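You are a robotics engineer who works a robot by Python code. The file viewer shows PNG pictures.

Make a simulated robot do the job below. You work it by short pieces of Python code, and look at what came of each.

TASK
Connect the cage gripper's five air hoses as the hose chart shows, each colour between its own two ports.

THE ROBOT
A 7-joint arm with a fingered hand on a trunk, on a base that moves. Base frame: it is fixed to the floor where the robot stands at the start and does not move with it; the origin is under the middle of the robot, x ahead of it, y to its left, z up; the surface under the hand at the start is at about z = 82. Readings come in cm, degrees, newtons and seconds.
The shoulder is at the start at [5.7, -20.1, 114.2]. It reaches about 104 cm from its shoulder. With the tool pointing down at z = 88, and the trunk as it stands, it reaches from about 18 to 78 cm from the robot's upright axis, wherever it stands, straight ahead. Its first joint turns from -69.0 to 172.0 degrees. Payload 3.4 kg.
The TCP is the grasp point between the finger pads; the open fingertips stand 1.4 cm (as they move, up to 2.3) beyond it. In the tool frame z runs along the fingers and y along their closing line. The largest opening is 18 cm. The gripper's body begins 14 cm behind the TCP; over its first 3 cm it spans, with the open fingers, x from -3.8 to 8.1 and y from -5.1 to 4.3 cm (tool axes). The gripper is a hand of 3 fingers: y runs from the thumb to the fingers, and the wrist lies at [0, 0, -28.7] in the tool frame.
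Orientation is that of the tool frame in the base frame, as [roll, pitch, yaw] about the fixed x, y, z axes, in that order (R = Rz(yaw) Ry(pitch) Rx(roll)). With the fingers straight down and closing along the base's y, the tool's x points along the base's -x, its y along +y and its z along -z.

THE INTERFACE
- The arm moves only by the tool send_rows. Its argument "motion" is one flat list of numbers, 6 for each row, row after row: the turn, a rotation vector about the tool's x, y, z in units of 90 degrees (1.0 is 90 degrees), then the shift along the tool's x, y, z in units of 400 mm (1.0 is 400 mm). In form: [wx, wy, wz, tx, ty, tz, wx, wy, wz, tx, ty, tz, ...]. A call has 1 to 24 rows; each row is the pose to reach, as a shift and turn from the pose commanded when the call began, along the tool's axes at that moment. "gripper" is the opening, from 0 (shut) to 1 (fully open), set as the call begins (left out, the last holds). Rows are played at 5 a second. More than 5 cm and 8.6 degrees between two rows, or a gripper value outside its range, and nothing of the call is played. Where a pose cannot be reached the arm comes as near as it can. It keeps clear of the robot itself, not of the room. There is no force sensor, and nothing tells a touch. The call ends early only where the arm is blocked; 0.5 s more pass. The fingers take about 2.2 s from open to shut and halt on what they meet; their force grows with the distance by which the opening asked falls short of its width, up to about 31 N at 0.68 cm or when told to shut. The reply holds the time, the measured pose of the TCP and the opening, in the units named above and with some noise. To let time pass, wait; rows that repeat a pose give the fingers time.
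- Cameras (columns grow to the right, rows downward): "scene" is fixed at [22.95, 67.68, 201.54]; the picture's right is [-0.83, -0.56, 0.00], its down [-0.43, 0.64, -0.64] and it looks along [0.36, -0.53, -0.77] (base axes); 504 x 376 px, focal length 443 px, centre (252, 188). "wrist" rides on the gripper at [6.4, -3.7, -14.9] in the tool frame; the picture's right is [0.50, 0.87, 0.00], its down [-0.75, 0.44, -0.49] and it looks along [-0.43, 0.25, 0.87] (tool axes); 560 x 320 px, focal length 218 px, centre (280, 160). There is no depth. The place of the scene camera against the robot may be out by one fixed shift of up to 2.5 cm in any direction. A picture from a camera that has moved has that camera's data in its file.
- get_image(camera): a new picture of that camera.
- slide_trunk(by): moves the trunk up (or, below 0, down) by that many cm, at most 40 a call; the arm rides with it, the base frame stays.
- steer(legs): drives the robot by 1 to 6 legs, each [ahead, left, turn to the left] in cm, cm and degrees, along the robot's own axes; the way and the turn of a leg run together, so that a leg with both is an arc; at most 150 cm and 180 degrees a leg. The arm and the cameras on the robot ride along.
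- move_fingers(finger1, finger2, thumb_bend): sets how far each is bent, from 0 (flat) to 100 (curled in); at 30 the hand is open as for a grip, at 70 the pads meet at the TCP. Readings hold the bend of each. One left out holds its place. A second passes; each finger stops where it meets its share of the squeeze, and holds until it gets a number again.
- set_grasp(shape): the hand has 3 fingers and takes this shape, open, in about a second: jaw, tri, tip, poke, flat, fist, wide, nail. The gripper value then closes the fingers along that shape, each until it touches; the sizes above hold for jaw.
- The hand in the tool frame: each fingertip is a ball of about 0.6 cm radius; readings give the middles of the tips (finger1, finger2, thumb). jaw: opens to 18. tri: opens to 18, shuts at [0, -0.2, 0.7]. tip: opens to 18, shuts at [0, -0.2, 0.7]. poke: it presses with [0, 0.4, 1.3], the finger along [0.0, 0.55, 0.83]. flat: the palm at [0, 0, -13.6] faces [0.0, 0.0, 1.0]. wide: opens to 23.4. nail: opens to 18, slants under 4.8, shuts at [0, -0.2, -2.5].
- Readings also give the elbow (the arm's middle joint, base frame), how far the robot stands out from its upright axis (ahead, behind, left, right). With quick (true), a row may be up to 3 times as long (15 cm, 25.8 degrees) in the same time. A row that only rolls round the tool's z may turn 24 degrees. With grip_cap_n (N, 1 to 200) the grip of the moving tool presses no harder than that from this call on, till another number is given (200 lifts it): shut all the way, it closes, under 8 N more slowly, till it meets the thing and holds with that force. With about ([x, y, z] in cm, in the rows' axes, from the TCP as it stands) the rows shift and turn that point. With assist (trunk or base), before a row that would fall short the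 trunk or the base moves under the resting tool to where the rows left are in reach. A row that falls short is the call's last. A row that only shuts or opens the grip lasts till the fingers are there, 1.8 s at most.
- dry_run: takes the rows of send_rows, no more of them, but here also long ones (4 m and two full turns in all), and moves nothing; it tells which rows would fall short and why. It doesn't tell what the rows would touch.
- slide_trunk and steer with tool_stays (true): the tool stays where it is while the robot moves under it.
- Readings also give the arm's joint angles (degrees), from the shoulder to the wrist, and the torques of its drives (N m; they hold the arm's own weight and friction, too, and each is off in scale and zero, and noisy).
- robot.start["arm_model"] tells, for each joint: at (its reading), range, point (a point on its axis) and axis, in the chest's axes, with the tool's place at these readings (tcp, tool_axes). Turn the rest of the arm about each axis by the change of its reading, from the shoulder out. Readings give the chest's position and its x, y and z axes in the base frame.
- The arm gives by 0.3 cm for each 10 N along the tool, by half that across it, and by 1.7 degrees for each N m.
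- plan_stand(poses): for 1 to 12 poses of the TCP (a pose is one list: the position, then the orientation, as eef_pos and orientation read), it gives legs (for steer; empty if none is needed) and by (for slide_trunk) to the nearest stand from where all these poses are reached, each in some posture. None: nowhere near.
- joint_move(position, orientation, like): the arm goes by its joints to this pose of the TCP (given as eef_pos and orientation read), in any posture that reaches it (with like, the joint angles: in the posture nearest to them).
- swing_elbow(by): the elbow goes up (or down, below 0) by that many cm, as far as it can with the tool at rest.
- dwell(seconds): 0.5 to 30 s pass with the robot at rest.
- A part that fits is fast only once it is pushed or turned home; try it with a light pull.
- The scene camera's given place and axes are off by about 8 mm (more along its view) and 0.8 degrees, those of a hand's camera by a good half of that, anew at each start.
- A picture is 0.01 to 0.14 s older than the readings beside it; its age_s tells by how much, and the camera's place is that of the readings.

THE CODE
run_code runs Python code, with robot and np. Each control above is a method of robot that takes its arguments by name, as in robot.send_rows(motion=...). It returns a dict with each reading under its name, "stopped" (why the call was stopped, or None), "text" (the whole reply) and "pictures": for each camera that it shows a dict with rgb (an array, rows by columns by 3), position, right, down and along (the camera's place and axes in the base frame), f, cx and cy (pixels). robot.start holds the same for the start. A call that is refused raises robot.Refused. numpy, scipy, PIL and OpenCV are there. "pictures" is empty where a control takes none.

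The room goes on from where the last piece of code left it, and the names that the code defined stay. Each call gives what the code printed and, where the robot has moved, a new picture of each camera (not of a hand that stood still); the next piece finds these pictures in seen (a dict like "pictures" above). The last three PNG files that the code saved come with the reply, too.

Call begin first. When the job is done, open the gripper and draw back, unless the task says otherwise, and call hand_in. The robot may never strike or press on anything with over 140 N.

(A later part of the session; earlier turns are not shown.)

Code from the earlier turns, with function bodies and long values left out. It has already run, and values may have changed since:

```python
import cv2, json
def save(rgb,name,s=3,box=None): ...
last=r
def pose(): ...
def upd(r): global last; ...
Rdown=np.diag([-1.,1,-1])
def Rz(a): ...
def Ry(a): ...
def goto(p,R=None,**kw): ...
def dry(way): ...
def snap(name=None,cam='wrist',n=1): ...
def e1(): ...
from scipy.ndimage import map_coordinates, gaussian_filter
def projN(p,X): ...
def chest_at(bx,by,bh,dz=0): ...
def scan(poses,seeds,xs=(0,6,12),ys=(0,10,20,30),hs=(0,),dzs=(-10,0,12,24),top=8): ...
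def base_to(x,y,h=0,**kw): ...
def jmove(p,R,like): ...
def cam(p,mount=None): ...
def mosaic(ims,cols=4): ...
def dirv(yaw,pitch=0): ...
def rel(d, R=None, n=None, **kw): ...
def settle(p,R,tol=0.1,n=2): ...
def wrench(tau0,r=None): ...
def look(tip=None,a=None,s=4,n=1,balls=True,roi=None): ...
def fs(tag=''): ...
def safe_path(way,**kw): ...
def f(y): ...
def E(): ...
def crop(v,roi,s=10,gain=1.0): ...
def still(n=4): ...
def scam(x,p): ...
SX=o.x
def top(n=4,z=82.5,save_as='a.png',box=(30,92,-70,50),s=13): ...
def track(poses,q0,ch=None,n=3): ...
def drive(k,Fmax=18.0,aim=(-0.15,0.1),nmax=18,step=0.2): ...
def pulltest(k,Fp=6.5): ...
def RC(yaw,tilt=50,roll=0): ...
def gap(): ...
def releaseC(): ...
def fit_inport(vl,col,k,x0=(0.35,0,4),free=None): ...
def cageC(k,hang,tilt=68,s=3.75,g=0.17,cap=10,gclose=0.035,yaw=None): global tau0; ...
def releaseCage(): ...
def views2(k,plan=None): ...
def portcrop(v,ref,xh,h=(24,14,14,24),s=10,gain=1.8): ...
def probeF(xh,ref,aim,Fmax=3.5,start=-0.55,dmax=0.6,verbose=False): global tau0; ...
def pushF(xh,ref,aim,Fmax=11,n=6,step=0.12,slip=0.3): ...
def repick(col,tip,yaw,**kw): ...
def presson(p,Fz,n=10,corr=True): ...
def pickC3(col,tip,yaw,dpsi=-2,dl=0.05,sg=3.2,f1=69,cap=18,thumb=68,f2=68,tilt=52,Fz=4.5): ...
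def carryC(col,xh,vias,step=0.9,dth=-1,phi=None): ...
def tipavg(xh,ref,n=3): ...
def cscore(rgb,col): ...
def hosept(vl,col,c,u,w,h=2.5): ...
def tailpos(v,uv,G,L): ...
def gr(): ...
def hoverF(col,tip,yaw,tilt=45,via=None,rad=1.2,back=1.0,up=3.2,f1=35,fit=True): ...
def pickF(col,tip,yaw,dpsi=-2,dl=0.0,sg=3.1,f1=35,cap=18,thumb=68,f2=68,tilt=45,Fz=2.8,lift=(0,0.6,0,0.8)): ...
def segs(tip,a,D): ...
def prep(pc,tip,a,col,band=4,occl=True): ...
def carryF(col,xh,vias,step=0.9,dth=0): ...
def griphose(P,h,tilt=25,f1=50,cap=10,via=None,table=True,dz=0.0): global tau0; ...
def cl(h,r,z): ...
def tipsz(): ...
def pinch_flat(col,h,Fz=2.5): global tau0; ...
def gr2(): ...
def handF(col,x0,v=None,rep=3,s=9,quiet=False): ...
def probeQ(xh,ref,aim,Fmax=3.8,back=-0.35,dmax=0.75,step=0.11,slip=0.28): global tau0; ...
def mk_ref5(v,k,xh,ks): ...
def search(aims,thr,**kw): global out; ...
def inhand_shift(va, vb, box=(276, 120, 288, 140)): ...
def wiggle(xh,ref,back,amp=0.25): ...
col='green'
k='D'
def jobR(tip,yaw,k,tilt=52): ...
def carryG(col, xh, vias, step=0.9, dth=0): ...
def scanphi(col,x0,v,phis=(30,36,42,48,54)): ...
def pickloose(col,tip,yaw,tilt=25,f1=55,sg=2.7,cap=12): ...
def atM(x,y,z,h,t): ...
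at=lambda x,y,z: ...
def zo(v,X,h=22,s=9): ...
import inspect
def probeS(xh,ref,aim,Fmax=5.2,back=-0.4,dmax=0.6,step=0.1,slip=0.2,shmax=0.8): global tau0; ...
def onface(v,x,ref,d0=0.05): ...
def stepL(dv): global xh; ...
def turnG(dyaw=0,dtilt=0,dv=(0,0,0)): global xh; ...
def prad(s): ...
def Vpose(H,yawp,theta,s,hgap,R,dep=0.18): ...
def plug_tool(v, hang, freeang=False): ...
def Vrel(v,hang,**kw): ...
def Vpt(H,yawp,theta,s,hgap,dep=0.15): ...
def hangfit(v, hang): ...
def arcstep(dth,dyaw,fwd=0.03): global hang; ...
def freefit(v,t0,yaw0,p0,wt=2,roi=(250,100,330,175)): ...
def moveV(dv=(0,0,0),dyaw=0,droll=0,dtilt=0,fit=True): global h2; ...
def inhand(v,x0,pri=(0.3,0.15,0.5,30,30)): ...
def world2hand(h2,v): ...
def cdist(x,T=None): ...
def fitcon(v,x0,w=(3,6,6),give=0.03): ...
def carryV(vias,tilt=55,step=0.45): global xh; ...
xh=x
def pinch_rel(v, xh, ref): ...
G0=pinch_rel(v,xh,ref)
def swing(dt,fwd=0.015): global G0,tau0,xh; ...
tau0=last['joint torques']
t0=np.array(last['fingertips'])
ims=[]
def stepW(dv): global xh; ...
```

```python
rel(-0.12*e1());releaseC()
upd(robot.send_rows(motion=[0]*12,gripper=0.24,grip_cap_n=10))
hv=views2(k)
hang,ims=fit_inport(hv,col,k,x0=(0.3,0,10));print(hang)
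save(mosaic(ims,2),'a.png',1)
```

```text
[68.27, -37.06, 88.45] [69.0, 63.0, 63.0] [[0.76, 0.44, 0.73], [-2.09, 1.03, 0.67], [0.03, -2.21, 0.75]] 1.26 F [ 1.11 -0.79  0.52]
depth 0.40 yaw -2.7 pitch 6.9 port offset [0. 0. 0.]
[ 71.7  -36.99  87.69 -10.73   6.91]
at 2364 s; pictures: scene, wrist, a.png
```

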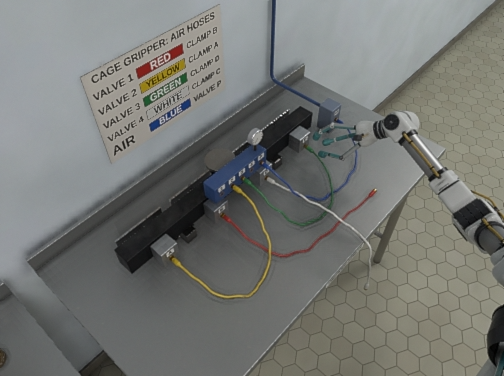

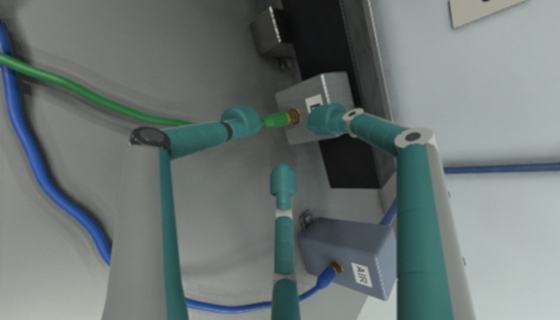

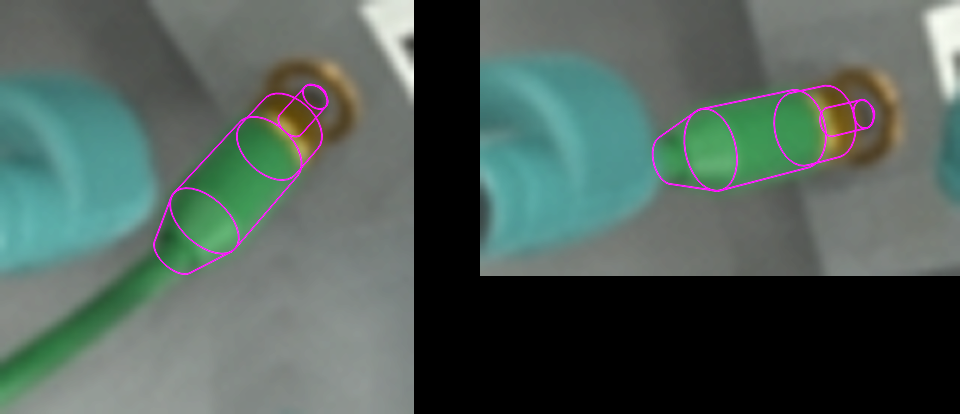

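```python
ims=cageC(k,hang);save(mosaic(ims,3),'b.png',1)
ims=drive(k,aim=(-0.15,0.15));save(mosaic(ims,6),'a.png',0.8)
```

```text
[-0.03 -0.03  0.  ]
 [67.32, -36.43, 87.64] [69.0, 68.0, 67.0] [[0.7, 0.47, 0.56], [-0.93, 0.63, 0.59], [-0.08, -1.07, 0.58]] 1.49 F [-2.4   0.87  1.85]
centre [-3.5   0.   -0.52] r 1.00 F [-2.5  0.5  1.9] [ 0.7   0.47  0.56 -0.93  0.63  0.59 -0.08 -1.07  0.58]
centre [-3.59  0.03 -0.35] r 1.01 F [-4.6  1.3  0.2] [ 0.65  0.56  0.42 -0.93  0.63  0.59 -0.08 -1.07  0.58]
centre [-3.36 -0.15 -0.16] r 0.98 F [-8.6  2.3  0.7] [ 0.66  0.44  0.63 -0.93  0.63  0.59 -0.08 -1.07  0.58]
centre [-3.49 -0.12  0.02] r 0.98 F [-3.8  1.3 -0.7] [ 0.66  0.44  0.63 -0.93  0.63  0.59 -0.08 -1.07  0.58]
centre [-3.43 -0.25  0.11] r 0.98 F [-12.2   2.5   1.3] [ 0.66  0.44  0.63 -0.93  0.63  0.59 -0.08 -1.07  0.58]
centre [-3.37 -0.2   0.18] r 0.97 F [-15.3   1.5   1.5] [ 0.59  0.41  0.59 -0.93  0.63  0.59 -0.08 -1.07  0.58]
centre [-3.32 -0.25  0.16] r 1.00 F [-19.5   2.6   1.6] [ 0.59  0.41  0.59 -1.09  0.62  0.6   0.02 -1.02  0.4 ]
at 2377 s; pictures: scene, wrist, b.png, a.png
```

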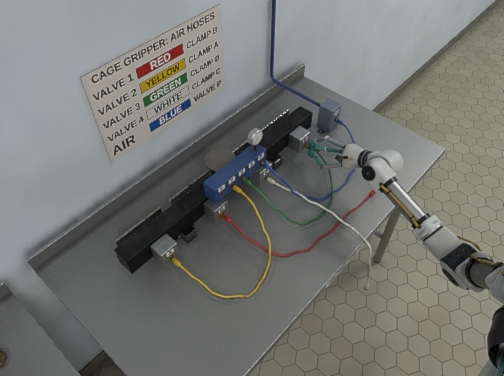

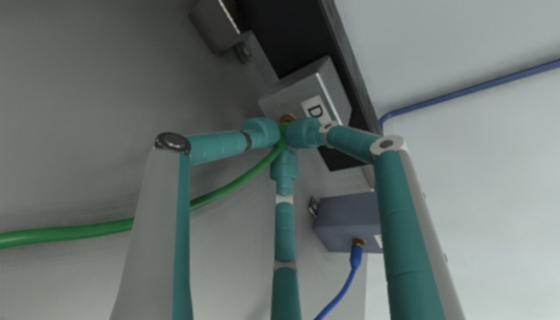

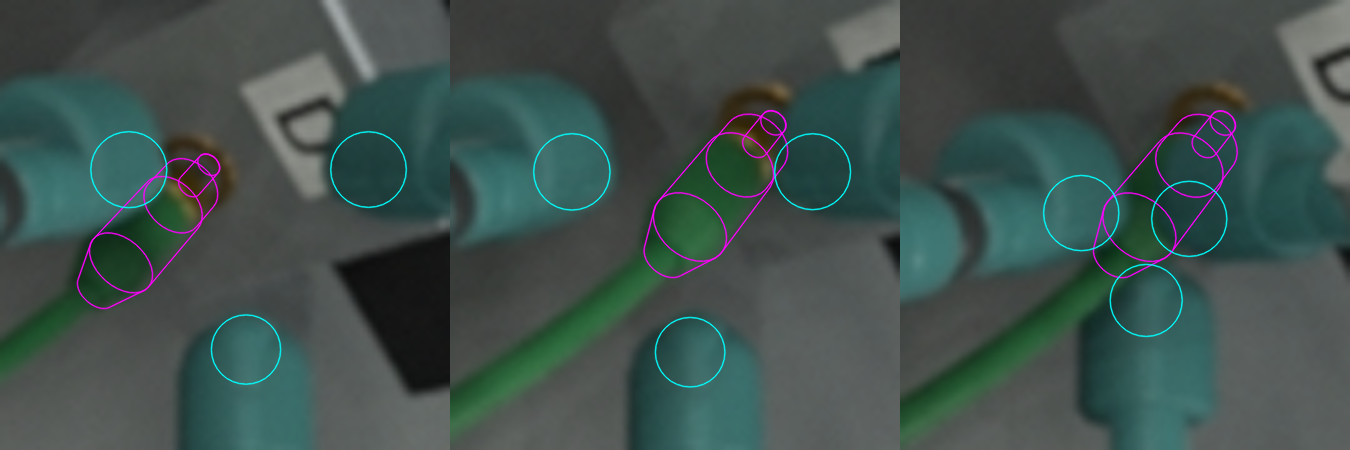

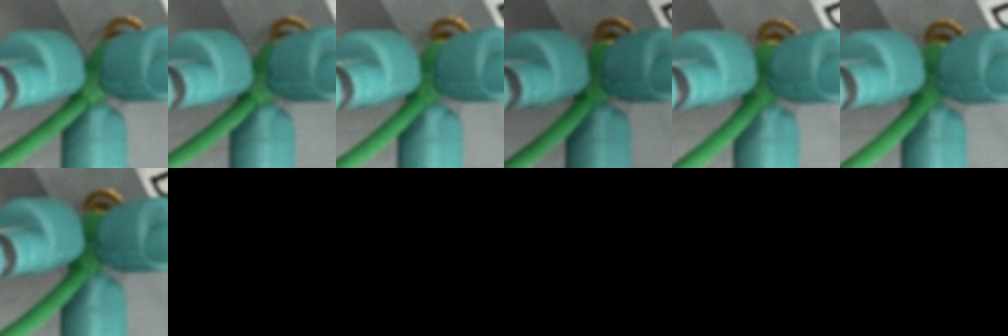

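```python
ims=drive(k,Fmax=27,aim=(-0.08,0.1),step=0.14,nmax=10);save(mosaic(ims,6),'a.png',0.8)
```

```text
centre [-3.32 -0.25  0.16] r 1.00 F [-19.5   2.6   1.6] [ 0.59  0.41  0.59 -1.09  0.62  0.6   0.02 -1.02  0.4 ]
centre [-3.22 -0.07  0.23] r 0.94 F [-20.4   1.6   1.4] [ 0.59  0.41  0.59 -0.98  0.51  0.6   0.02 -1.02  0.4 ]
centre [-2.81 -0.06  0.01] r 1.00 F [-13.2   0.5   0.4] [ 0.59  0.41  0.59 -0.98  0.51  0.6   0.05 -1.16  0.62]
centre [-2.71 -0.05 -0.02] r 1.00 F [-17.2   1.7   0.1] [ 0.59  0.41  0.59 -0.98  0.51  0.6   0.05 -1.16  0.62]
centre [-2.77 -0.01  0.04] r 1.00 F [-20.    1.3  -0.7] [ 0.59  0.41  0.59 -0.98  0.51  0.6   0.05 -1.16  0.62]
centre [-2.79  0.05  0.1 ] r 0.94 F [-24.8   2.1   0.2] [ 0.59  0.41  0.59 -0.91  0.49  0.52 -0.04 -1.13  0.45]
centre [-2.79  0.03 -0.02] r 0.98 F [-27.    3.4   0.4] [ 0.45  0.38  0.52 -0.91  0.49  0.52  0.   -1.23  0.58]
centre [-2.79 -0.03 -0.03] r 0.97 F [-29.1   4.4   1. ] [ 0.34  0.17  0.42 -1.08  0.36  0.61  0.   -1.23  0.58]
at 2381 s; pictures: scene, wrist, a.png
```

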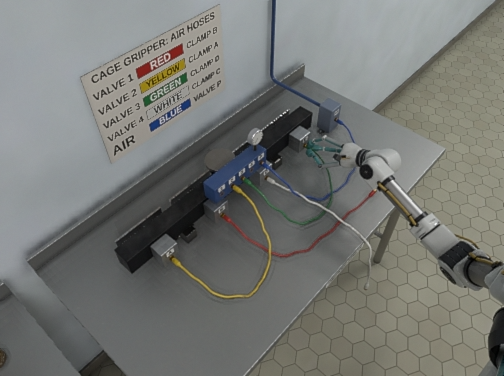

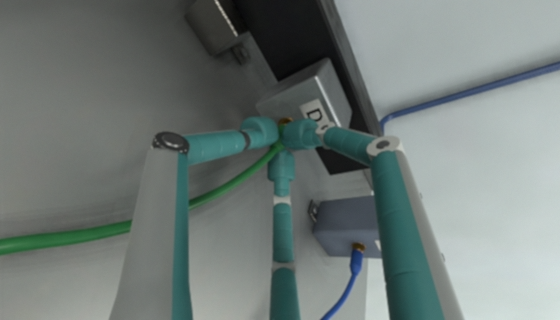

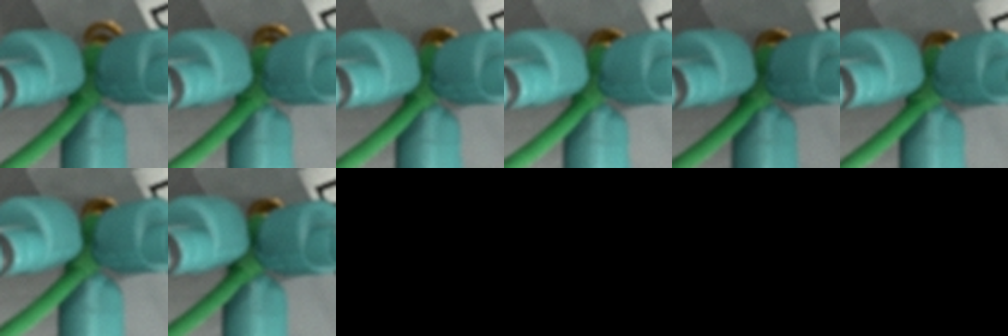

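```python
pulltest(k,Fp=5);releaseCage()
hv=views2(k);hang,ims=fit_inport(hv,col,k,(0.8,0,2));save(mosaic(ims+[crop(hv[1],(240,85,330,150),5,1.5)],3),'a.png',1)
```

```text
pull [-2.77  0.05 -0.08] F [-9.9  2.2 -1.5]
pull [-2.85  0.05 -0.02] F [-4.7  1.9 -2.1]
pull [-2.97 -0.08 -0.11] F [-4.3  2.9 -1.2]
pull [-2.95 -0.07  0.13] F [-3.6  1.6 -0.8]
pull [-3.06 -0.07  0.1 ] F [-1.1  2.   0.3]
pull [-3.42 -0.11  0.12] F [-0.6 -0.3  0.7]
pull [-3.49 -0.15  0.23] F [-0.6  1.   1.3]
pull [-3.54 -0.15  0.38] F [0.8 1.4 0.9]
pull [-3.59 -0.15  0.58] F [-1.   0.4  1.2]
depth 0.88 yaw 2.2 pitch 7.8 port offset [0. 0. 0.]
at 2394 s; pictures: scene, wrist, a.png
```

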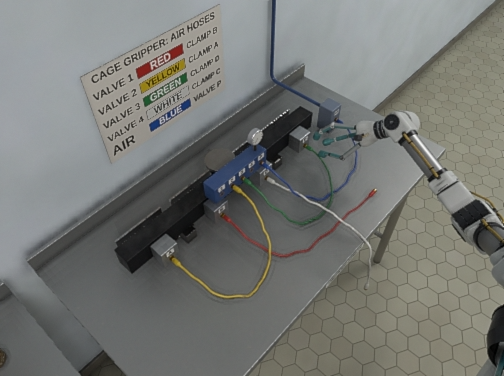

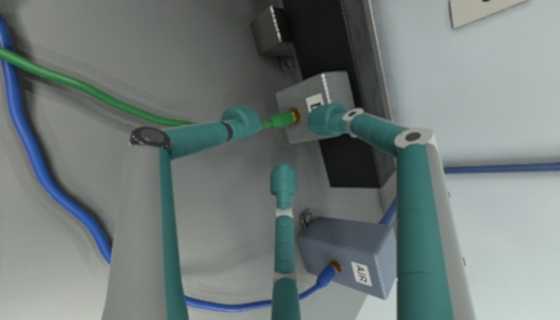

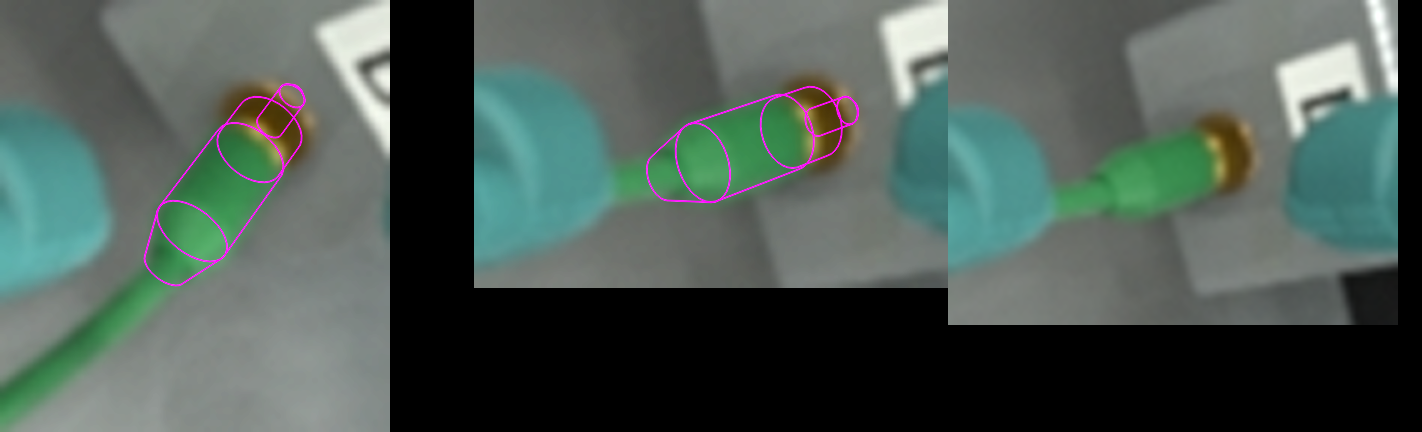

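```python
top()
s=robot.get_image(camera='scene')['pictures']['scene']['rgb']
save(cv2.resize(s[130:320,190:420],None,fx=5,fy=5,interpolation=cv2.INTER_CUBIC),'a.png',1)
```

```text
at 2394 s; pictures: a.png
```

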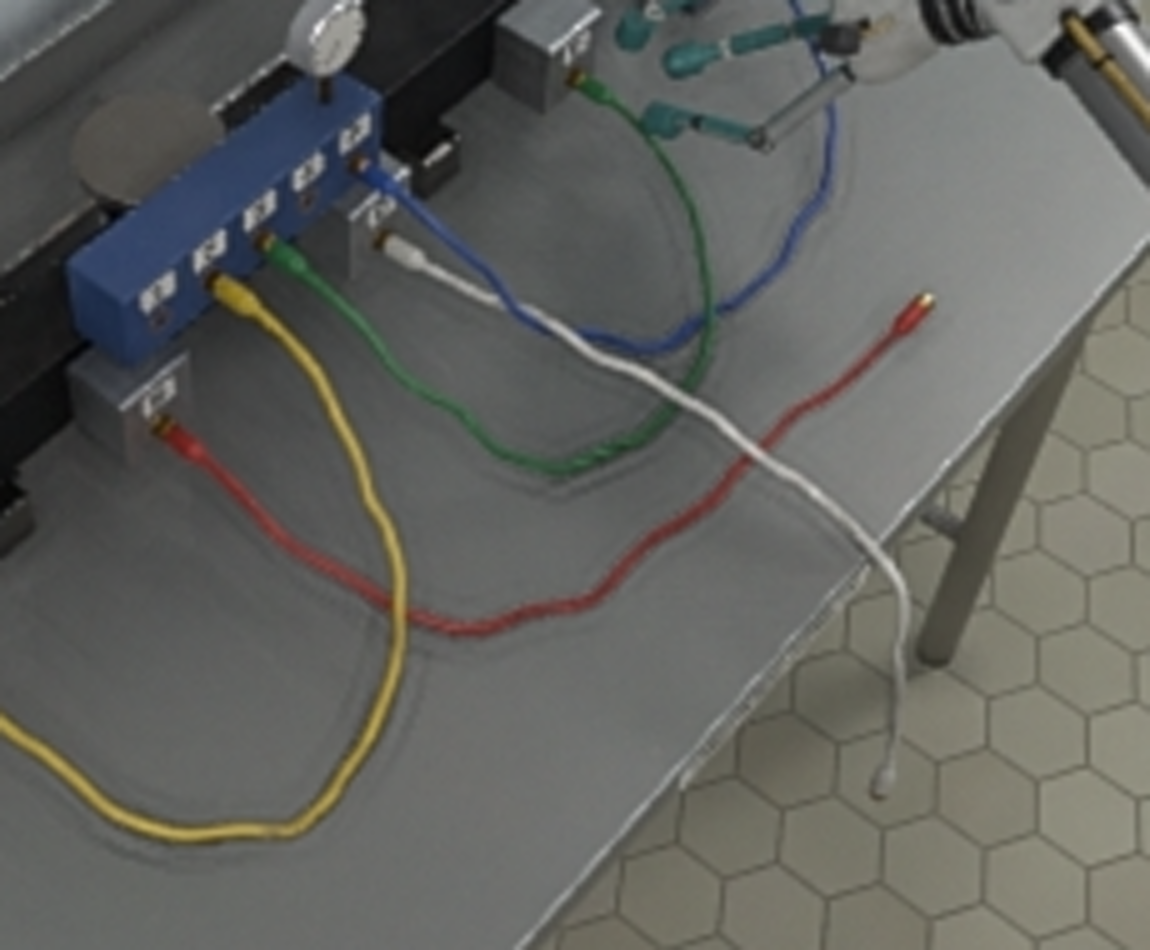

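```python
top(box=(25,85,-65,35),s=13)
print(pose()[0],last['robot x, y, heading'],last['joint angles'])
```

```text
[ 65.19 -38.05  90.71] [-2.72, 28.36, -0.2] [24.8, 47.9, 12.6, 68.4, 72.3, -62.7, 16.5]
at 2394 s; pictures: a.png
```

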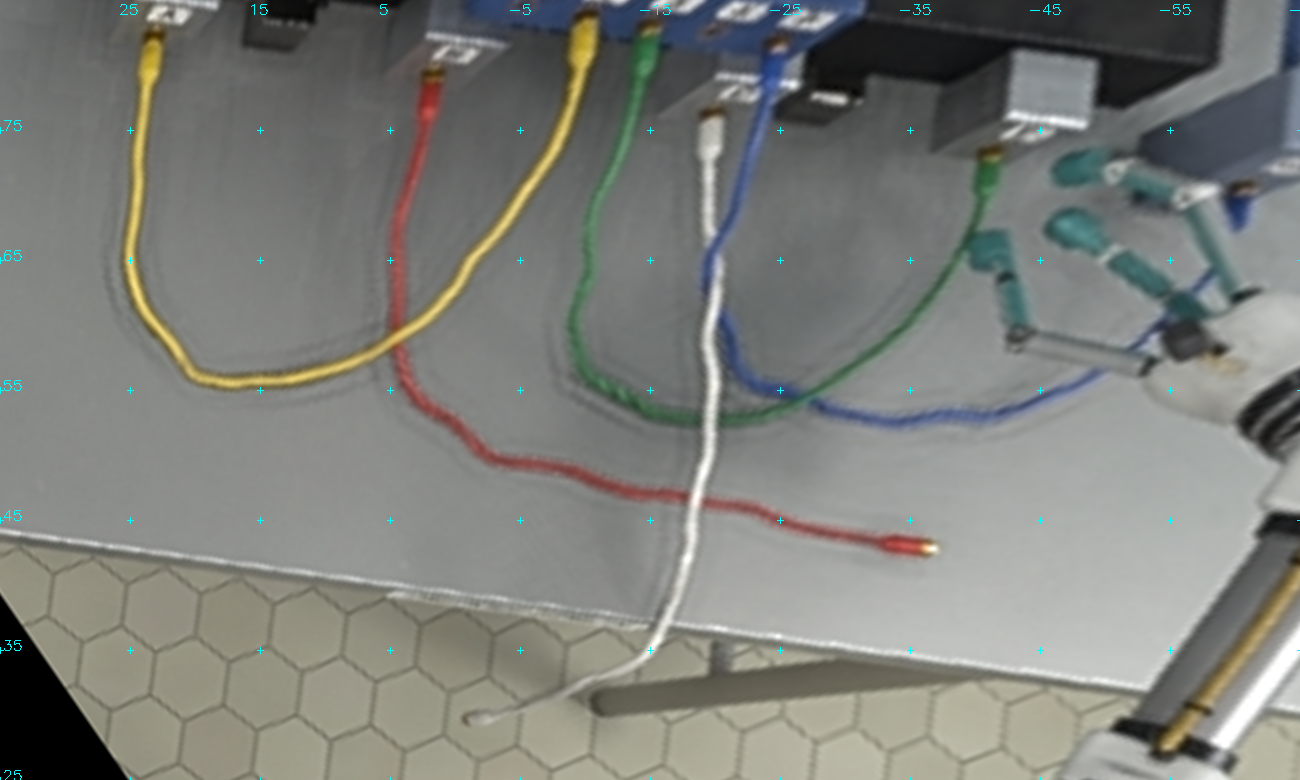

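```python
sc=scam(SX,snap(cam='scene',n=2))
def sray(uv): 
    d=sc['along']+sc['right']*(uv[0]-sc['cx'])/sc['f']+sc['down']*(uv[1]-sc['cy'])/sc['f'];return d/np.linalg.norm(d)
def sz(uv,z): d=sray(uv);return sc['position']+d*(z-sc['position'][2])/d[2]
print('corner',sz((445,150),82.1),sz((304,74),82.1))
for z in (55,58,61,64,67,70): print(z,sz((365.6,289.4),z))
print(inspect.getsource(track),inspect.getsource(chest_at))
q=last['joint angles']
def jobW(G=(32.5,-14,70)):
    G=np.array(G,float)
    return [((45,-30,102),RC(0,50)),((25,-17,95),RC(0,55)),(G+[-7,0,3],RC(0,65)),(G,RC(0,65)),(G+[-3,0,12],RC(0,60)),((33,-20,99),RC(15,45)),((42,-38,98),RC(55,35)),((48,-50,92),RC(80,30)),((48,-48,85),RC(80,30))]
J=[(np.array(p,float),R) for p,R in jobW()]
res=scan(J,[q,[38,12,34,57,-52,-58,115]],xs=(-12,-6,-3,0),ys=(0,10,20,28,36),dzs=(-20,-10,0,10))
```

```text
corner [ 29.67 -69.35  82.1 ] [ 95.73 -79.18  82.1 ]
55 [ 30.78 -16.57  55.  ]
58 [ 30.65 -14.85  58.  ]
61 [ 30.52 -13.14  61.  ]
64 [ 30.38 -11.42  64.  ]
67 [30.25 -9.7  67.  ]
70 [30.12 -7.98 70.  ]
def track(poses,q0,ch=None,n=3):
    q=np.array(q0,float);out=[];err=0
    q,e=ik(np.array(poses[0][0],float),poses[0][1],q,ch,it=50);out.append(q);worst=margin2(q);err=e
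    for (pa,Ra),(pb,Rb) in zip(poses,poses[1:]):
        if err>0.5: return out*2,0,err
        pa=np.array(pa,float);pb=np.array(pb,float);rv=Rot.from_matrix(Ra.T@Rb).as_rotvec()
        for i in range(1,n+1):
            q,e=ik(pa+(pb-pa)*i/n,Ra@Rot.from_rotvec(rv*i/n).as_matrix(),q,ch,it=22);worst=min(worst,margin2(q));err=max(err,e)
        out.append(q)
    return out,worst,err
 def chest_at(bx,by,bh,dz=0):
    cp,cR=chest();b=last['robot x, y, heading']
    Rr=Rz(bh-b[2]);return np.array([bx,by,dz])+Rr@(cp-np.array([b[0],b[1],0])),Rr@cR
at 2394 s; pictures: none, as the robot has not moved
```

```python
print([ (j['range']) for j in robot.start['arm_model']['joints']] if 'joints' in robot.start['arm_model'] else robot.start['arm_model'].keys())
seeds=[q,[38,12,34,57,-52,-58,115],[20,30,0,90,0,-50,90],[20,30,0,90,100,50,-60],[0,40,30,90,-100,50,180]]
for name,JJ in (('grab',J[2:5]),('lift',J[4:7]),('lay',J[6:9])):
    print(name);res=scan(JJ,seeds,xs=(-20,-12,-3),ys=(-30,-10,10,28),dzs=(-20,0),top=5)
```

```text
dict_keys(['at', 'range', 'point', 'axis', 'slides', 'tcp', 'tool_axes'])
grab
25 (-20, -10, 0, 0) [-13.92   1.54 -29.73  89.41 -72.03 -30.71 136.2 ] [-14.03   5.51 -40.04 116.32 -47.31 -55.42 108.46] [-24.87 -29.94  88.37] [-25.26 -32.14  88.48]
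24 (-20, -10, 0, 0) [-14.06   1.25 -29.41  89.4  -72.18 -30.42 135.99] [-14.05   5.49 -40.02 116.32 -47.31 -55.4  108.44] [-24.95 -29.76  88.39] [-25.27 -32.12  88.48]
22 (-12, -10, 0, 0) [-20.98   9.07 -36.67  95.68 -78.25 -37.18 146.2 ] [-25.16   8.64 -43.2  121.81 -57.27 -53.65 114.32] [-21.58 -34.67  89.85] [-24.45 -34.11  90.88]
21 (-3, -30, 0, 0) [-13.26  -1.1  -60.72 100.14 106.74  63.96 -47.89] [-18.86  -2.4  -63.09 121.56 112.87  73.34 -69.74] [ -8.59 -46.96  88.68] [-12.29 -46.03  89.8 ]
20 (-3, -30, 0, 0) [-13.99  -1.46 -59.97 100.17 106.2   63.1  -48.16] [-18.92  -2.43 -63.06 121.56 112.84  73.28 -69.76] [ -9.03 -46.74  88.81] [-12.33 -46.01  89.81]
lift
10 (-20, -30, 0, 0) [  22.82   -7.43  -51.79  122.2   -15.51 -104.56   91.16] [ 48.67  39.91 -43.28 116.11  64.72 -81.21  61.96] [ -1.72 -43.02  91.72] [  6.95 -73.52 106.89]
10 (-20, -30, 0, 0) [  22.83   -7.42  -51.8   122.2   -15.5  -104.57   91.17] [ 48.67  39.91 -43.28 116.12  64.72 -81.21  61.96] [ -1.71 -43.03  91.72] [  6.95 -73.52 106.89]
10 (-20, -30, 0, 0) [  22.84   -7.41  -51.8   122.2   -15.49 -104.57   91.19] [ 48.68  39.91 -43.29 116.12  64.72 -81.2   61.97] [ -1.71 -43.03  91.72] [  6.95 -73.52 106.89]
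6 (-12, 28, 0, 0) [-27.8   46.15  44.71 134.9   68.45 -74.67  56.21] [ 52.    68.33 -23.9   52.72  96.01 -96.31 -16.05] [-19.57 -21.83 103.24] [  4.45 -27.82 118.64]
6 (-12, 28, 0, 0) [-24.8   44.29  44.07 134.85  67.75 -77.55  55.2 ] [ 52.22  68.5  -24.51  52.71  96.4  -96.11 -16.08] [-18.76 -20.98 101.87] [  4.41 -27.85 118.73]
lay
28 (-20, -30, 0, 0) [ 66.42  43.58 -60.01  81.5   92.64 -78.68  11.12] [ 63.05  40.94 -64.25  78.49  90.92 -71.73   9.  ] [ 10.34 -75.05 115.02] [ 10.57 -73.56 112.67]
28 (-20, -30, 0, -20) [ 92.19  45.43 -71.13  80.32 108.   -87.36  17.55] [ 86.01  45.57 -72.53  83.94 104.72 -80.7   17.83] [ 11.83 -75.83 107.59] [ 11.76 -75.88 104.37]
28 (-20, -30, 0, -20) [ 92.19  45.43 -71.12  80.32 107.99 -87.36  17.55] [ 86.01  45.57 -72.53  83.94 104.72 -80.7   17.83] [ 11.83 -75.83 107.58] [ 11.76 -75.88 104.37]
28 (-20, -30, 0, 0) [ 68.02  44.2  -62.73  81.48  94.19 -77.28  11.03] [ 63.65  41.15 -65.31  78.49  91.55 -71.19   8.98] [ 10.4  -75.31 115.76] [ 10.62 -73.66 112.95]
28 (-20, -30, 0, 0) [ 68.29  44.29 -63.19  81.48  94.45 -77.05  11.01] [ 63.76  41.18 -65.49  78.48  91.65 -71.09   8.98] [ 10.41 -75.35 115.88] [ 10.63 -73.67 113.  ]
at 2394 s; pictures: none, as the robot has not moved
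```

```python
def jobW(G=(31,-14.5,68),h0=50,t0=60,t1=45,h1=80):
    G=np.array(G,float)
    W=[(G-8*dirv(h0)+[0,0,25],RC(h0,t0)),(G-7*dirv(h0)+[0,0,3],RC(h0,t0)),(G,RC(h0,t0)),(G+[-4,-2,14],RC(h0,t0)),((30,-24,97),RC(h0,t0)),((40,-42,98),RC((h0+h1)/2,(t0+t1)/2)),((48,-56,94),RC(h1,t1)),((48,-52,86),RC(h1,t1))]
    return [(np.array(p,float),R) for p,R in W]
seeds=[[60,40,-60,80,90,-75,10],[-14,5,-40,116,-47,-55,108],[-14,-1,-60,100,106,63,-48],[30,20,-40,100,-80,60,180]]
for h0,t0 in ((50,60),(30,65),(65,60)):
    print(h0,t0);res=scan(jobW(h0=h0,t0=t0),seeds,xs=(-22,-12,-3),ys=(-55,-40,-25,-10),dzs=(-20,0),top=4)
```

```text
50 60
16 (-22, -40, 0, 0) [  8.82  12.84 -61.35  93.87  -7.12 -28.06  82.82] [ 56.02  34.97 -51.29  72.34  95.46 -69.71   0.74] [-12.93 -66.31  88.59] [  8.69 -80.53 108.7 ]
16 (-22, -40, 0, 0) [  7.76  12.04 -59.87  94.15  -5.74 -28.39  79.88] [ 56.    34.96 -51.25  72.34  95.43 -69.74   0.74] [-13.55 -65.81  88.41] [  8.69 -80.52 108.69]
15 (-22, -55, 0, -20) [ 34.88   0.18 -79.68 101.92  -4.52 -58.4  104.09] [ 75.62  29.53 -61.13  84.55  96.39 -69.9   28.44] [  2.34 -72.47  74.41] [ 14.64 -92.06  98.16]
15 (-22, -55, 0, -20) [ 34.7    0.11 -79.51 101.91  -4.55 -58.41 103.85] [ 75.62  29.53 -61.13  84.55  96.39 -69.9   28.44] [  2.24 -72.42  74.35] [ 14.64 -92.06  98.16]
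30 65
14 (-22, -40, 0, 0) [ -4.8   -1.25 -52.18  81.62 -60.45 -25.91 121.87] [ 55.59  34.7  -50.4   72.35  94.83 -70.19   0.79] [-21.58 -57.12  87.83] [  8.65 -80.39 108.48]
14 (-22, -40, 0, 0) [ -4.97  -1.41 -51.94  81.62 -60.47 -25.73 121.59] [ 55.59  34.7  -50.4   72.35  94.83 -70.19   0.79] [-21.68 -57.03  87.85] [  8.65 -80.39 108.48]
8 (-22, -40, 0, -20) [  9.63   3.72 -68.47 113.34 -33.38 -62.69 104.  ] [ 73.58  41.12 -55.24  81.57 104.2  -77.52  15.37] [-12.7  -60.02  68.19] [ 10.48 -83.86  98.49]
8 (-22, -40, 0, -20) [ 10.2    4.05 -68.96 113.36 -33.27 -62.98 104.68] [ 73.58  41.12 -55.24  81.57 104.2  -77.52  15.37] [-12.35 -60.23  68.25] [ 10.48 -83.86  98.49]
65 60
20 (-22, -55, 0, -20) [ 42.49   7.23 -78.28 103.05  18.11 -46.39  87.85] [ 75.73  29.58 -61.31  84.55  96.52 -69.79  28.43] [  6.47 -77.23  77.54] [ 14.64 -92.08  98.22]
20 (-22, -55, 0, -20) [ 41.87   6.99 -77.6  103.07  18.23 -46.74  86.94] [ 75.73  29.58 -61.31  84.55  96.52 -69.79  28.43] [  6.19 -77.08  77.28] [ 14.64 -92.08  98.22]
17 (-22, -40, 0, 0) [ 20.77  19.91 -65.74  95.09  30.74 -25.69  54.18] [ 56.06  35.   -51.38  72.34  95.53 -69.66   0.73] [ -5.81 -70.86  91.56] [  8.7  -80.54 108.72]
16 (-22, -40, 0, 0) [ 22.46  20.84 -68.45  94.74  28.76 -24.06  58.17] [ 56.14  35.04 -51.53  72.33  95.64 -69.59   0.72] [ -4.97 -71.4   92.06] [  8.71 -80.56 108.76]
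at 2394 s; pictures: none, as the robot has not moved
```

```python
safe_path([(np.array([61,-38,99.]),RC(-8,52)),(np.array([52,-25,106.]),RC(-5,45))],step=2,astep=5)
base_to(-22,28);print(last['stopped'],last['robot x, y, heading'],last['eef_pos'])
base_to(-22,-40);print(last['stopped'],last['robot x, y, heading'],last['eef_pos'],last['joint angles'],last['stands out'])
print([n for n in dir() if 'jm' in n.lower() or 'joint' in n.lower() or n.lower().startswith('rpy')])
```

```text
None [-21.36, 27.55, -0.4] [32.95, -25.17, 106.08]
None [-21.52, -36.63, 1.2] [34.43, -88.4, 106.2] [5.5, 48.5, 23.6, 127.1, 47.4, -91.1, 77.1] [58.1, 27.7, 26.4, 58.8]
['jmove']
at 2405 s; pictures: scene, wrist
```

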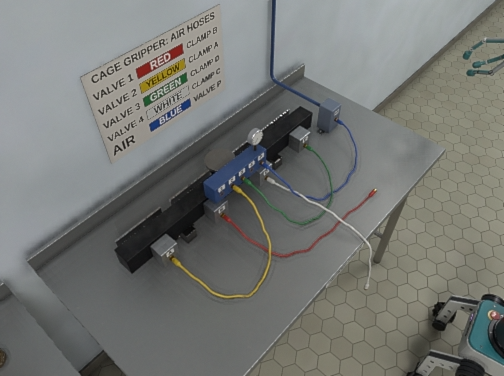

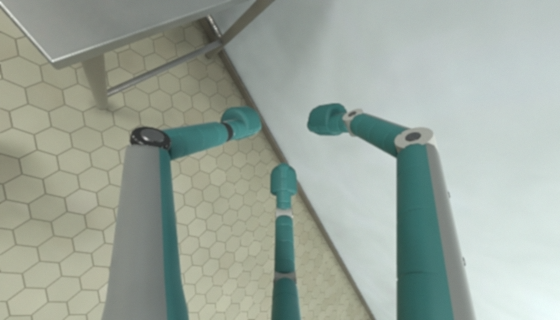

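```python
J=jobW(h0=52,t0=60)
for s in ([8,12,-60,94,-6,-28,80],):
    qs,w,e=track(J,s,n=3);print(w,e);[print(q_.round()) for q_ in qs]
way=[(np.array([35,-60,104.]),RC(25,52)),(np.array([24,-26,96.]),RC(52,60))]
print(dry(way));print(track([pose()]+way,last['joint angles'],n=4))
```

```text
12.04034263667748 1.0557426603693644e-13
[ 20.  23. -60. 130.   8. -60.  83.]
[  7.  18. -58.  99.   1. -27.  76.]
[ 13.   9. -59.  83.   2. -23.  74.]
[ 12.  16. -60. 112.   2. -45.  78.]
[ 25.  26. -55. 132.  19. -62.  82.]
[ 46.  51. -48. 116.  81. -53.  44.]
[ 60.  44. -48.  75. 102. -77.   1.]
[ 54.  39. -49.  73.  97. -71.  -2.]
every row is in reach
fingertips at the last pose, as now bent (base frame): [[25.2, -24.5, 98.0], [25.9, -27.5, 94.4], [22.0, -24.6, 94.4]]
([array([-11.78,  64.16,  26.89, 126.47,  54.24, -74.05,  87.58]), array([  8.97,  67.67, -14.13, 141.24,  44.41, -58.32,  93.9 ]), array([ 21.49,  34.  , -60.61, 139.85,  10.47, -60.06,  88.64])], np.float64(0.0), np.float64(3.597226155609382))
at 2405 s; pictures: scene, wrist
```

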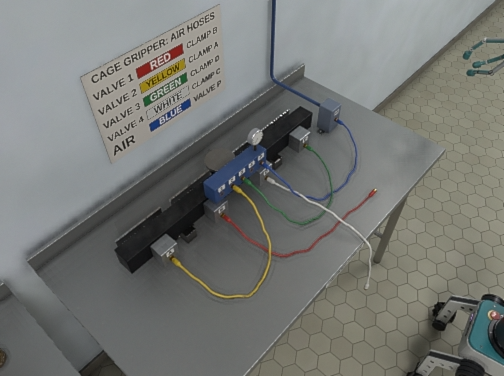

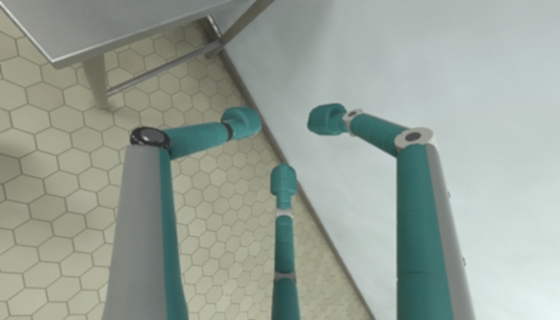

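```python
jmove(np.array([26,-22,99.]),RC(52,60),[20,23,-60,130,8,-60,83]);print(last['stopped'],last['joint angles'])
R=RC(52,60)
safe_path([(np.array([23,-24,84.]),R)],step=2);w1=snap(n=3)
safe_path([(np.array([24,-23,73.]),R)],step=2);w2=snap(n=3);print(last['joint angles'])
save(mosaic([cv2.resize(np.clip(w['rgb'],0,255).astype(np.uint8),None,fx=1.6,fy=1.6,interpolation=cv2.INTER_CUBIC) for w in (w1,w2)],2),'a.png',1)
```

```text
None [58.5, 37.8, -93.0, 135.8, 4.8, -55.4, 122.4]
[29.1, 34.4, -89.3, 102.5, -30.2, -27.7, 131.6]
at 2413 s; pictures: scene, wrist, a.png
```

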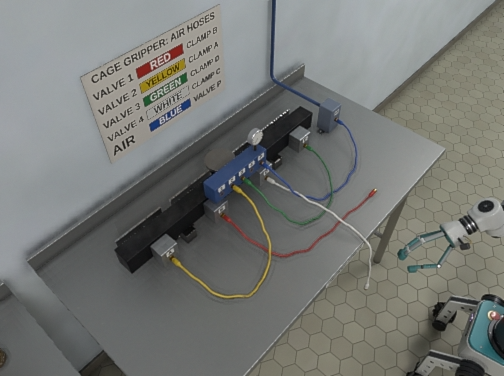

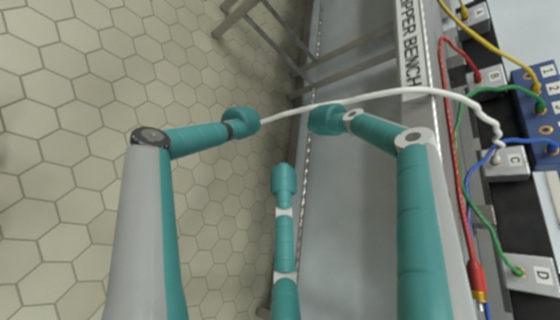

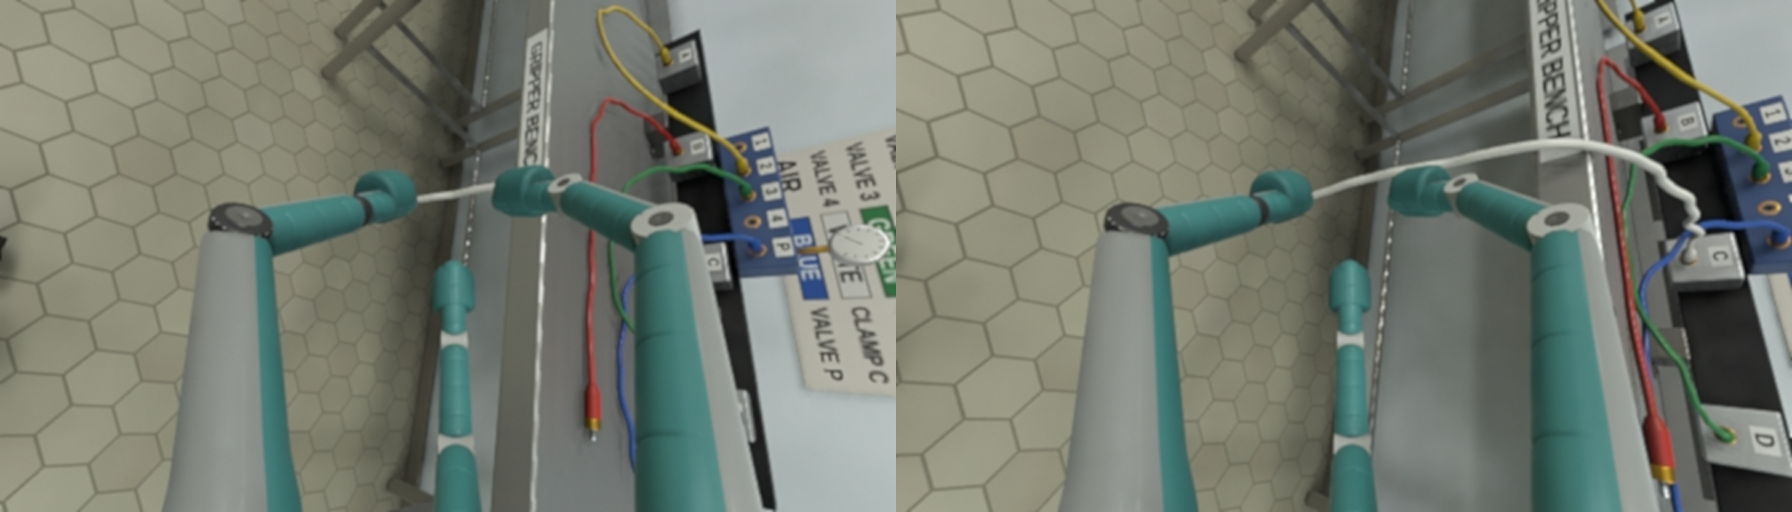

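```python
upd(robot.send_rows(motion=[0]*12,gripper=0.5));w2=snap(n=4);sv=snap(cam='scene',n=4)
def wscore(rgb,sz=9):
    g=np.clip(rgb,0,255).astype(np.float32).min(-1);ker=cv2.getStructuringElement(cv2.MORPH_ELLIPSE,(sz,sz))
    return cv2.GaussianBlur(cv2.morphologyEx(cv2.GaussianBlur(g,(0,0),0.7),cv2.MORPH_TOPHAT,ker),(0,0),0.8)/50
def hoseptW(vl,c,u,w,h=2.5):
    s=np.arange(-h,h,0.05);A,B=np.meshgrid(s,s);P=np.array(c)+A[...,None]*np.array(u)+B[...,None]*np.array(w);tot=np.ones(A.shape)
    for v in vl:
        wr=v['rgb'].shape[1]==560;S=wscore(v['rgb'],17 if wr else 7);U=projN(cam(v) if wr else scam(SX,v),P)
        tot*=map_coordinates(S,[U[...,1]-.5,U[...,0]-.5],order=1)
    i=np.unravel_index(tot.argmax(),tot.shape);return P[i],tot[i]**(1/len(vl))
HW=[]
for z in (80,77,74,71,68,65,63,61,59,57):
    P,s=hoseptW([w2,sv],[31.5,-15,z],[1,0,0],[0,1,0],h=4);HW.append(P);print(P,round(s,2))
im=cv2.resize(np.clip(w2['rgb'],0,255).astype(np.uint8),None,fx=2.5,fy=2.5,interpolation=cv2.INTER_CUBIC)
for P in HW: u=projN(cam(w2),P)*2.5;cv2.circle(im,(int(u[0]),int(u[1])),5,(255,0,255),1)
save(im,'a.png',1)
```

```text
[ 34.45 -15.9   80.  ] 1.12
[ 34.15 -16.8   77.  ] 0.96
[ 32.1 -13.9  74. ] 0.61
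[ 32.25 -15.7   71.  ] 0.87
[ 31.6 -15.8  68. ] 0.75
[ 31.3 -15.9  65. ] 0.66
[ 31.2  -15.85  63.  ] 0.69
[ 30.7 -15.8  61. ] 0.78
[ 30.6 -15.8  59. ] 0.83
[ 32.35 -14.7   57.  ] 0.39
at 2415 s; pictures: scene, wrist, a.png
```

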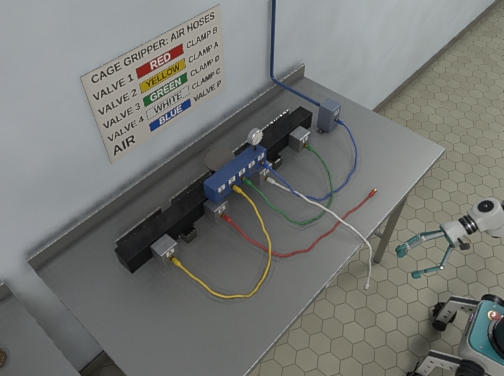

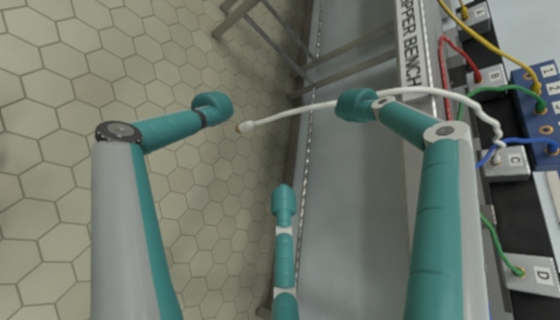

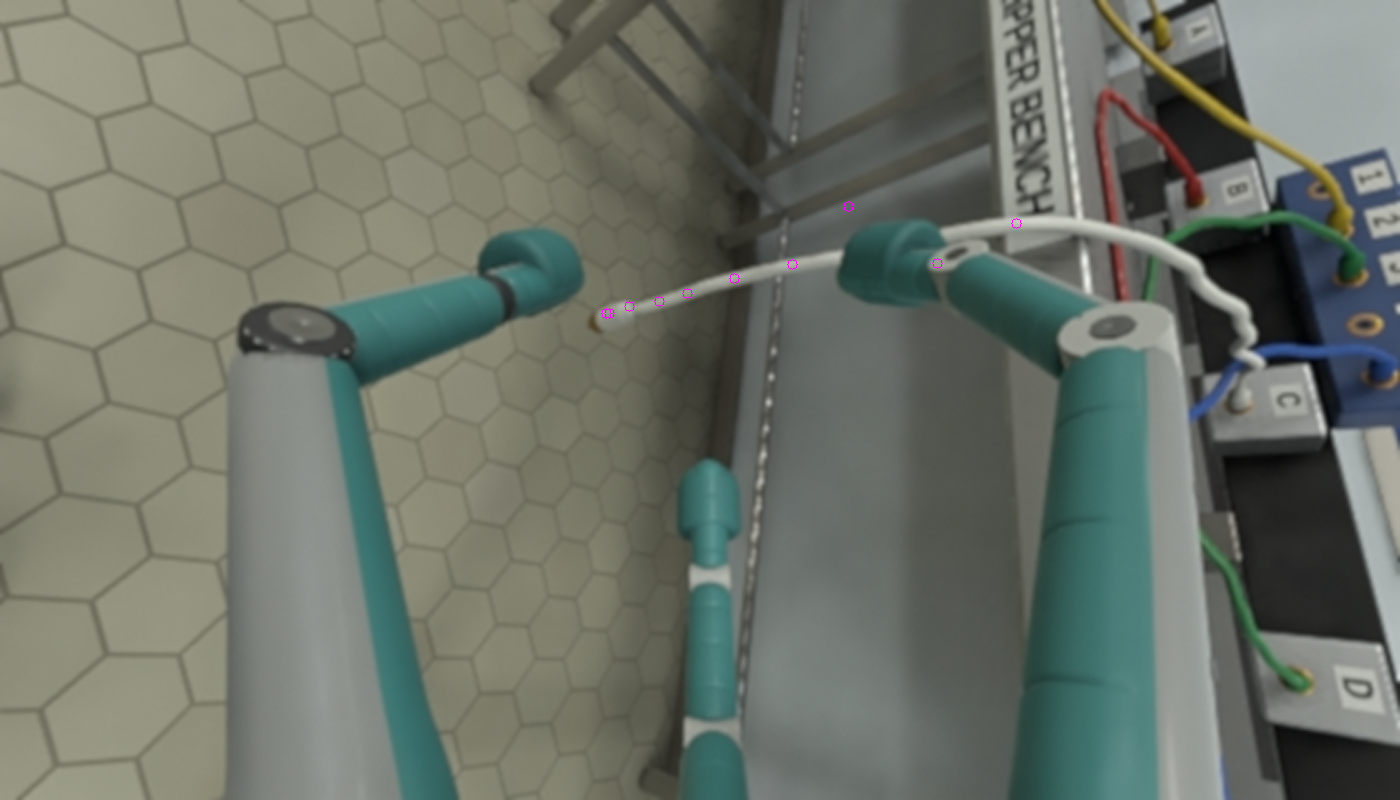

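```python
def RJ(yaw,tilt,u=None):
    R=Rz(yaw)@Ry(-tilt)@Rz(180)@Rdown
    if u is not None:
        z=R[:,2];y=np.cross(z,u);y/=np.linalg.norm(y);y*=np.sign(y@R[:,1]);R=np.column_stack([np.cross(y,z),y,z])
    return R
G=np.array([31.45,-15.85,66.5]);u=np.array([0.14,0,1]);u/=np.linalg.norm(u)
R=RJ(52,62,u);print(R.T@u)
MJ=np.array([0,-0.3,0.55]);p=G-R@MJ
upd(robot.send_rows(motion=[0]*6,gripper=0.24))
way=[(p-6*R[:,2],R),(p-3.5*R[:,2],R)];print(dry(way+[(p,R),(p+[-4,-2,14],R),(np.array([30,-24,97.]),R),(np.array([40,-42,98.]),RJ(66,52)),(np.array([48,-56,94.]),RJ(80,45)),(np.array([48,-52,86.]),RJ(80,45))]))
safe_path(way,step=1.5,astep=4);print(settle(*way[-1],n=1));w3=snap(n=4);print(last['joint angles'])
for z in (68,66.5,65,63):
    P,s=hoseptW([w2,w3,sv],[31.5,-15.8,z],[1,0,0],[0,1,0],h=2);print(P,round(s,2))
```

```text
[ 0.92  0.   -0.39]
every row is in reach
fingertips at the last pose, as now bent (base frame): [[49.6, -50.3, 87.1], [49.0, -53.6, 83.7], [45.2, -51.1, 85.3]]
[-0.03 -0.04 -0.03]
[17.5, 20.3, -70.4, 84.9, -22.1, -15.2, 146.7]
[ 31.6  -15.75  68.  ] 0.86
[ 31.5  -15.65  66.5 ] 0.77
[ 31.3  -15.85  65.  ] 0.68
[ 31.2  -15.85  63.  ] 0.71
at 2419 s; pictures: scene, wrist
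```

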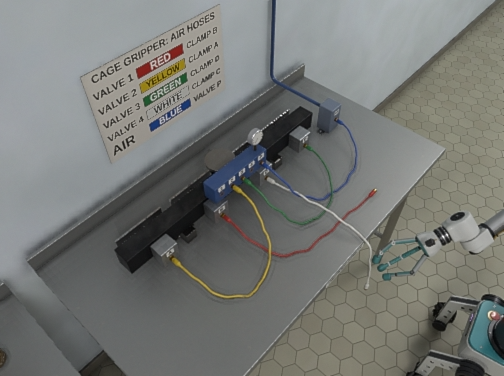

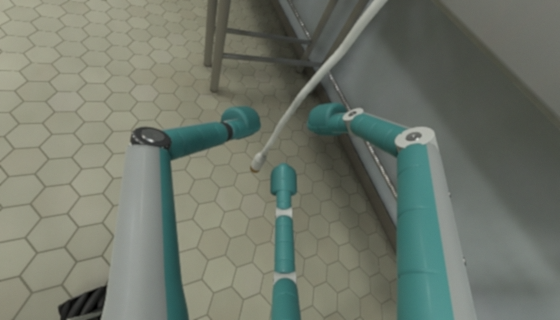

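```python
G=np.array([31.45,-15.75,66.5]);MJ=np.array([0,-0.25,0.45]);p=G-R@MJ
goto(p,R,step=0.7);print(settle(p,R,n=2));ims=[look(s=5)];w4=snap(n=3)
print(hoseptW([w4,sv,w2],G,[1,0,0],[0,1,0],h=1.5))
upd(robot.send_rows(motion=[0]*18,gripper=0.0,grip_cap_n=10));upd(robot.dwell(seconds=0.8));fs();ims.append(look(s=5));print(still(3))
save(mosaic(ims,2),'a.png',1)
```

```text
[0.05 0.04 0.04]
(array([ 32.9, -14.8,  66.5]), np.float64(0.7314973709265563))
 [31.49, -16.28, 66.79] [68.0, 70.0, 70.0] [[1.02, 0.55, 0.77], [-0.35, 0.55, 0.83], [0.05, -0.47, 0.85]] 0.0 F [-23.02 -39.55  25.51]
[0.012, 0.011]
at 2425 s; pictures: scene, wrist, a.png
```

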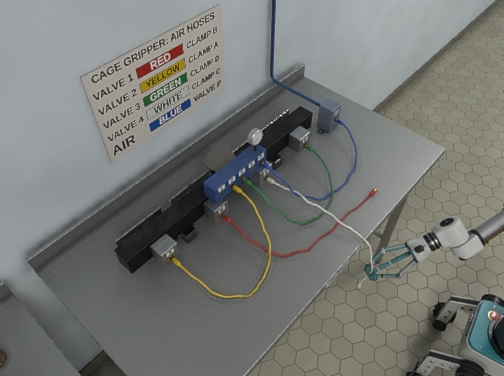

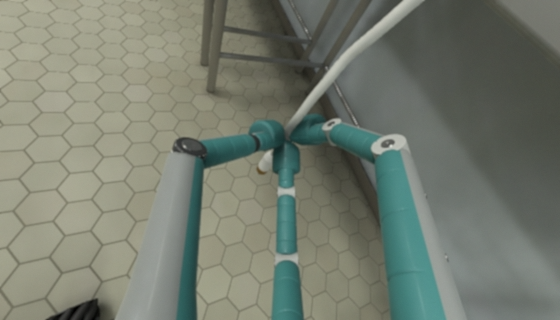

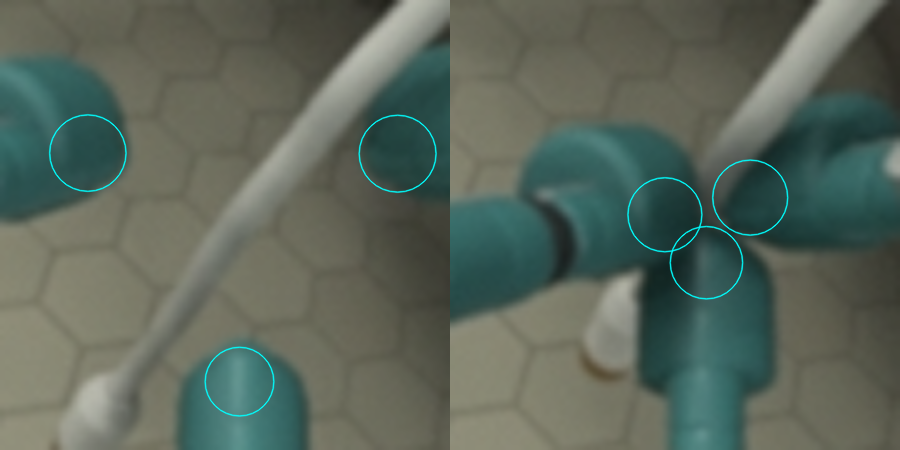

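```python
ims=[]
for pp in (p+[-3.5,-1.5,7],p+[-5,-3,17],np.array([30,-23,96.])):
    safe_path([(pp,R)],step=1.2,astep=3);ims.append(look(s=4));print(np.array(last['fingertips']).ravel(),last['joint angles'])
save(mosaic(ims,3),'a.png',1)
```

```text
[ 0.88  0.57  0.62 -0.35  0.55  0.83  0.05 -0.47  0.85] [21.5, 23.5, -75.7, 96.2, -17.9, -25.3, 146.7]
[ 0.88  0.57  0.62 -0.45  0.4   0.73  0.05 -0.47  0.85] [28.1, 30.0, -79.5, 115.1, -10.1, -39.4, 145.4]
[ 0.88  0.57  0.62 -0.29  0.4   0.78  0.05 -0.47  0.85] [43.3, 36.8, -77.8, 129.2, 8.3, -49.2, 143.5]
at 2435 s; pictures: scene, wrist, a.png
```

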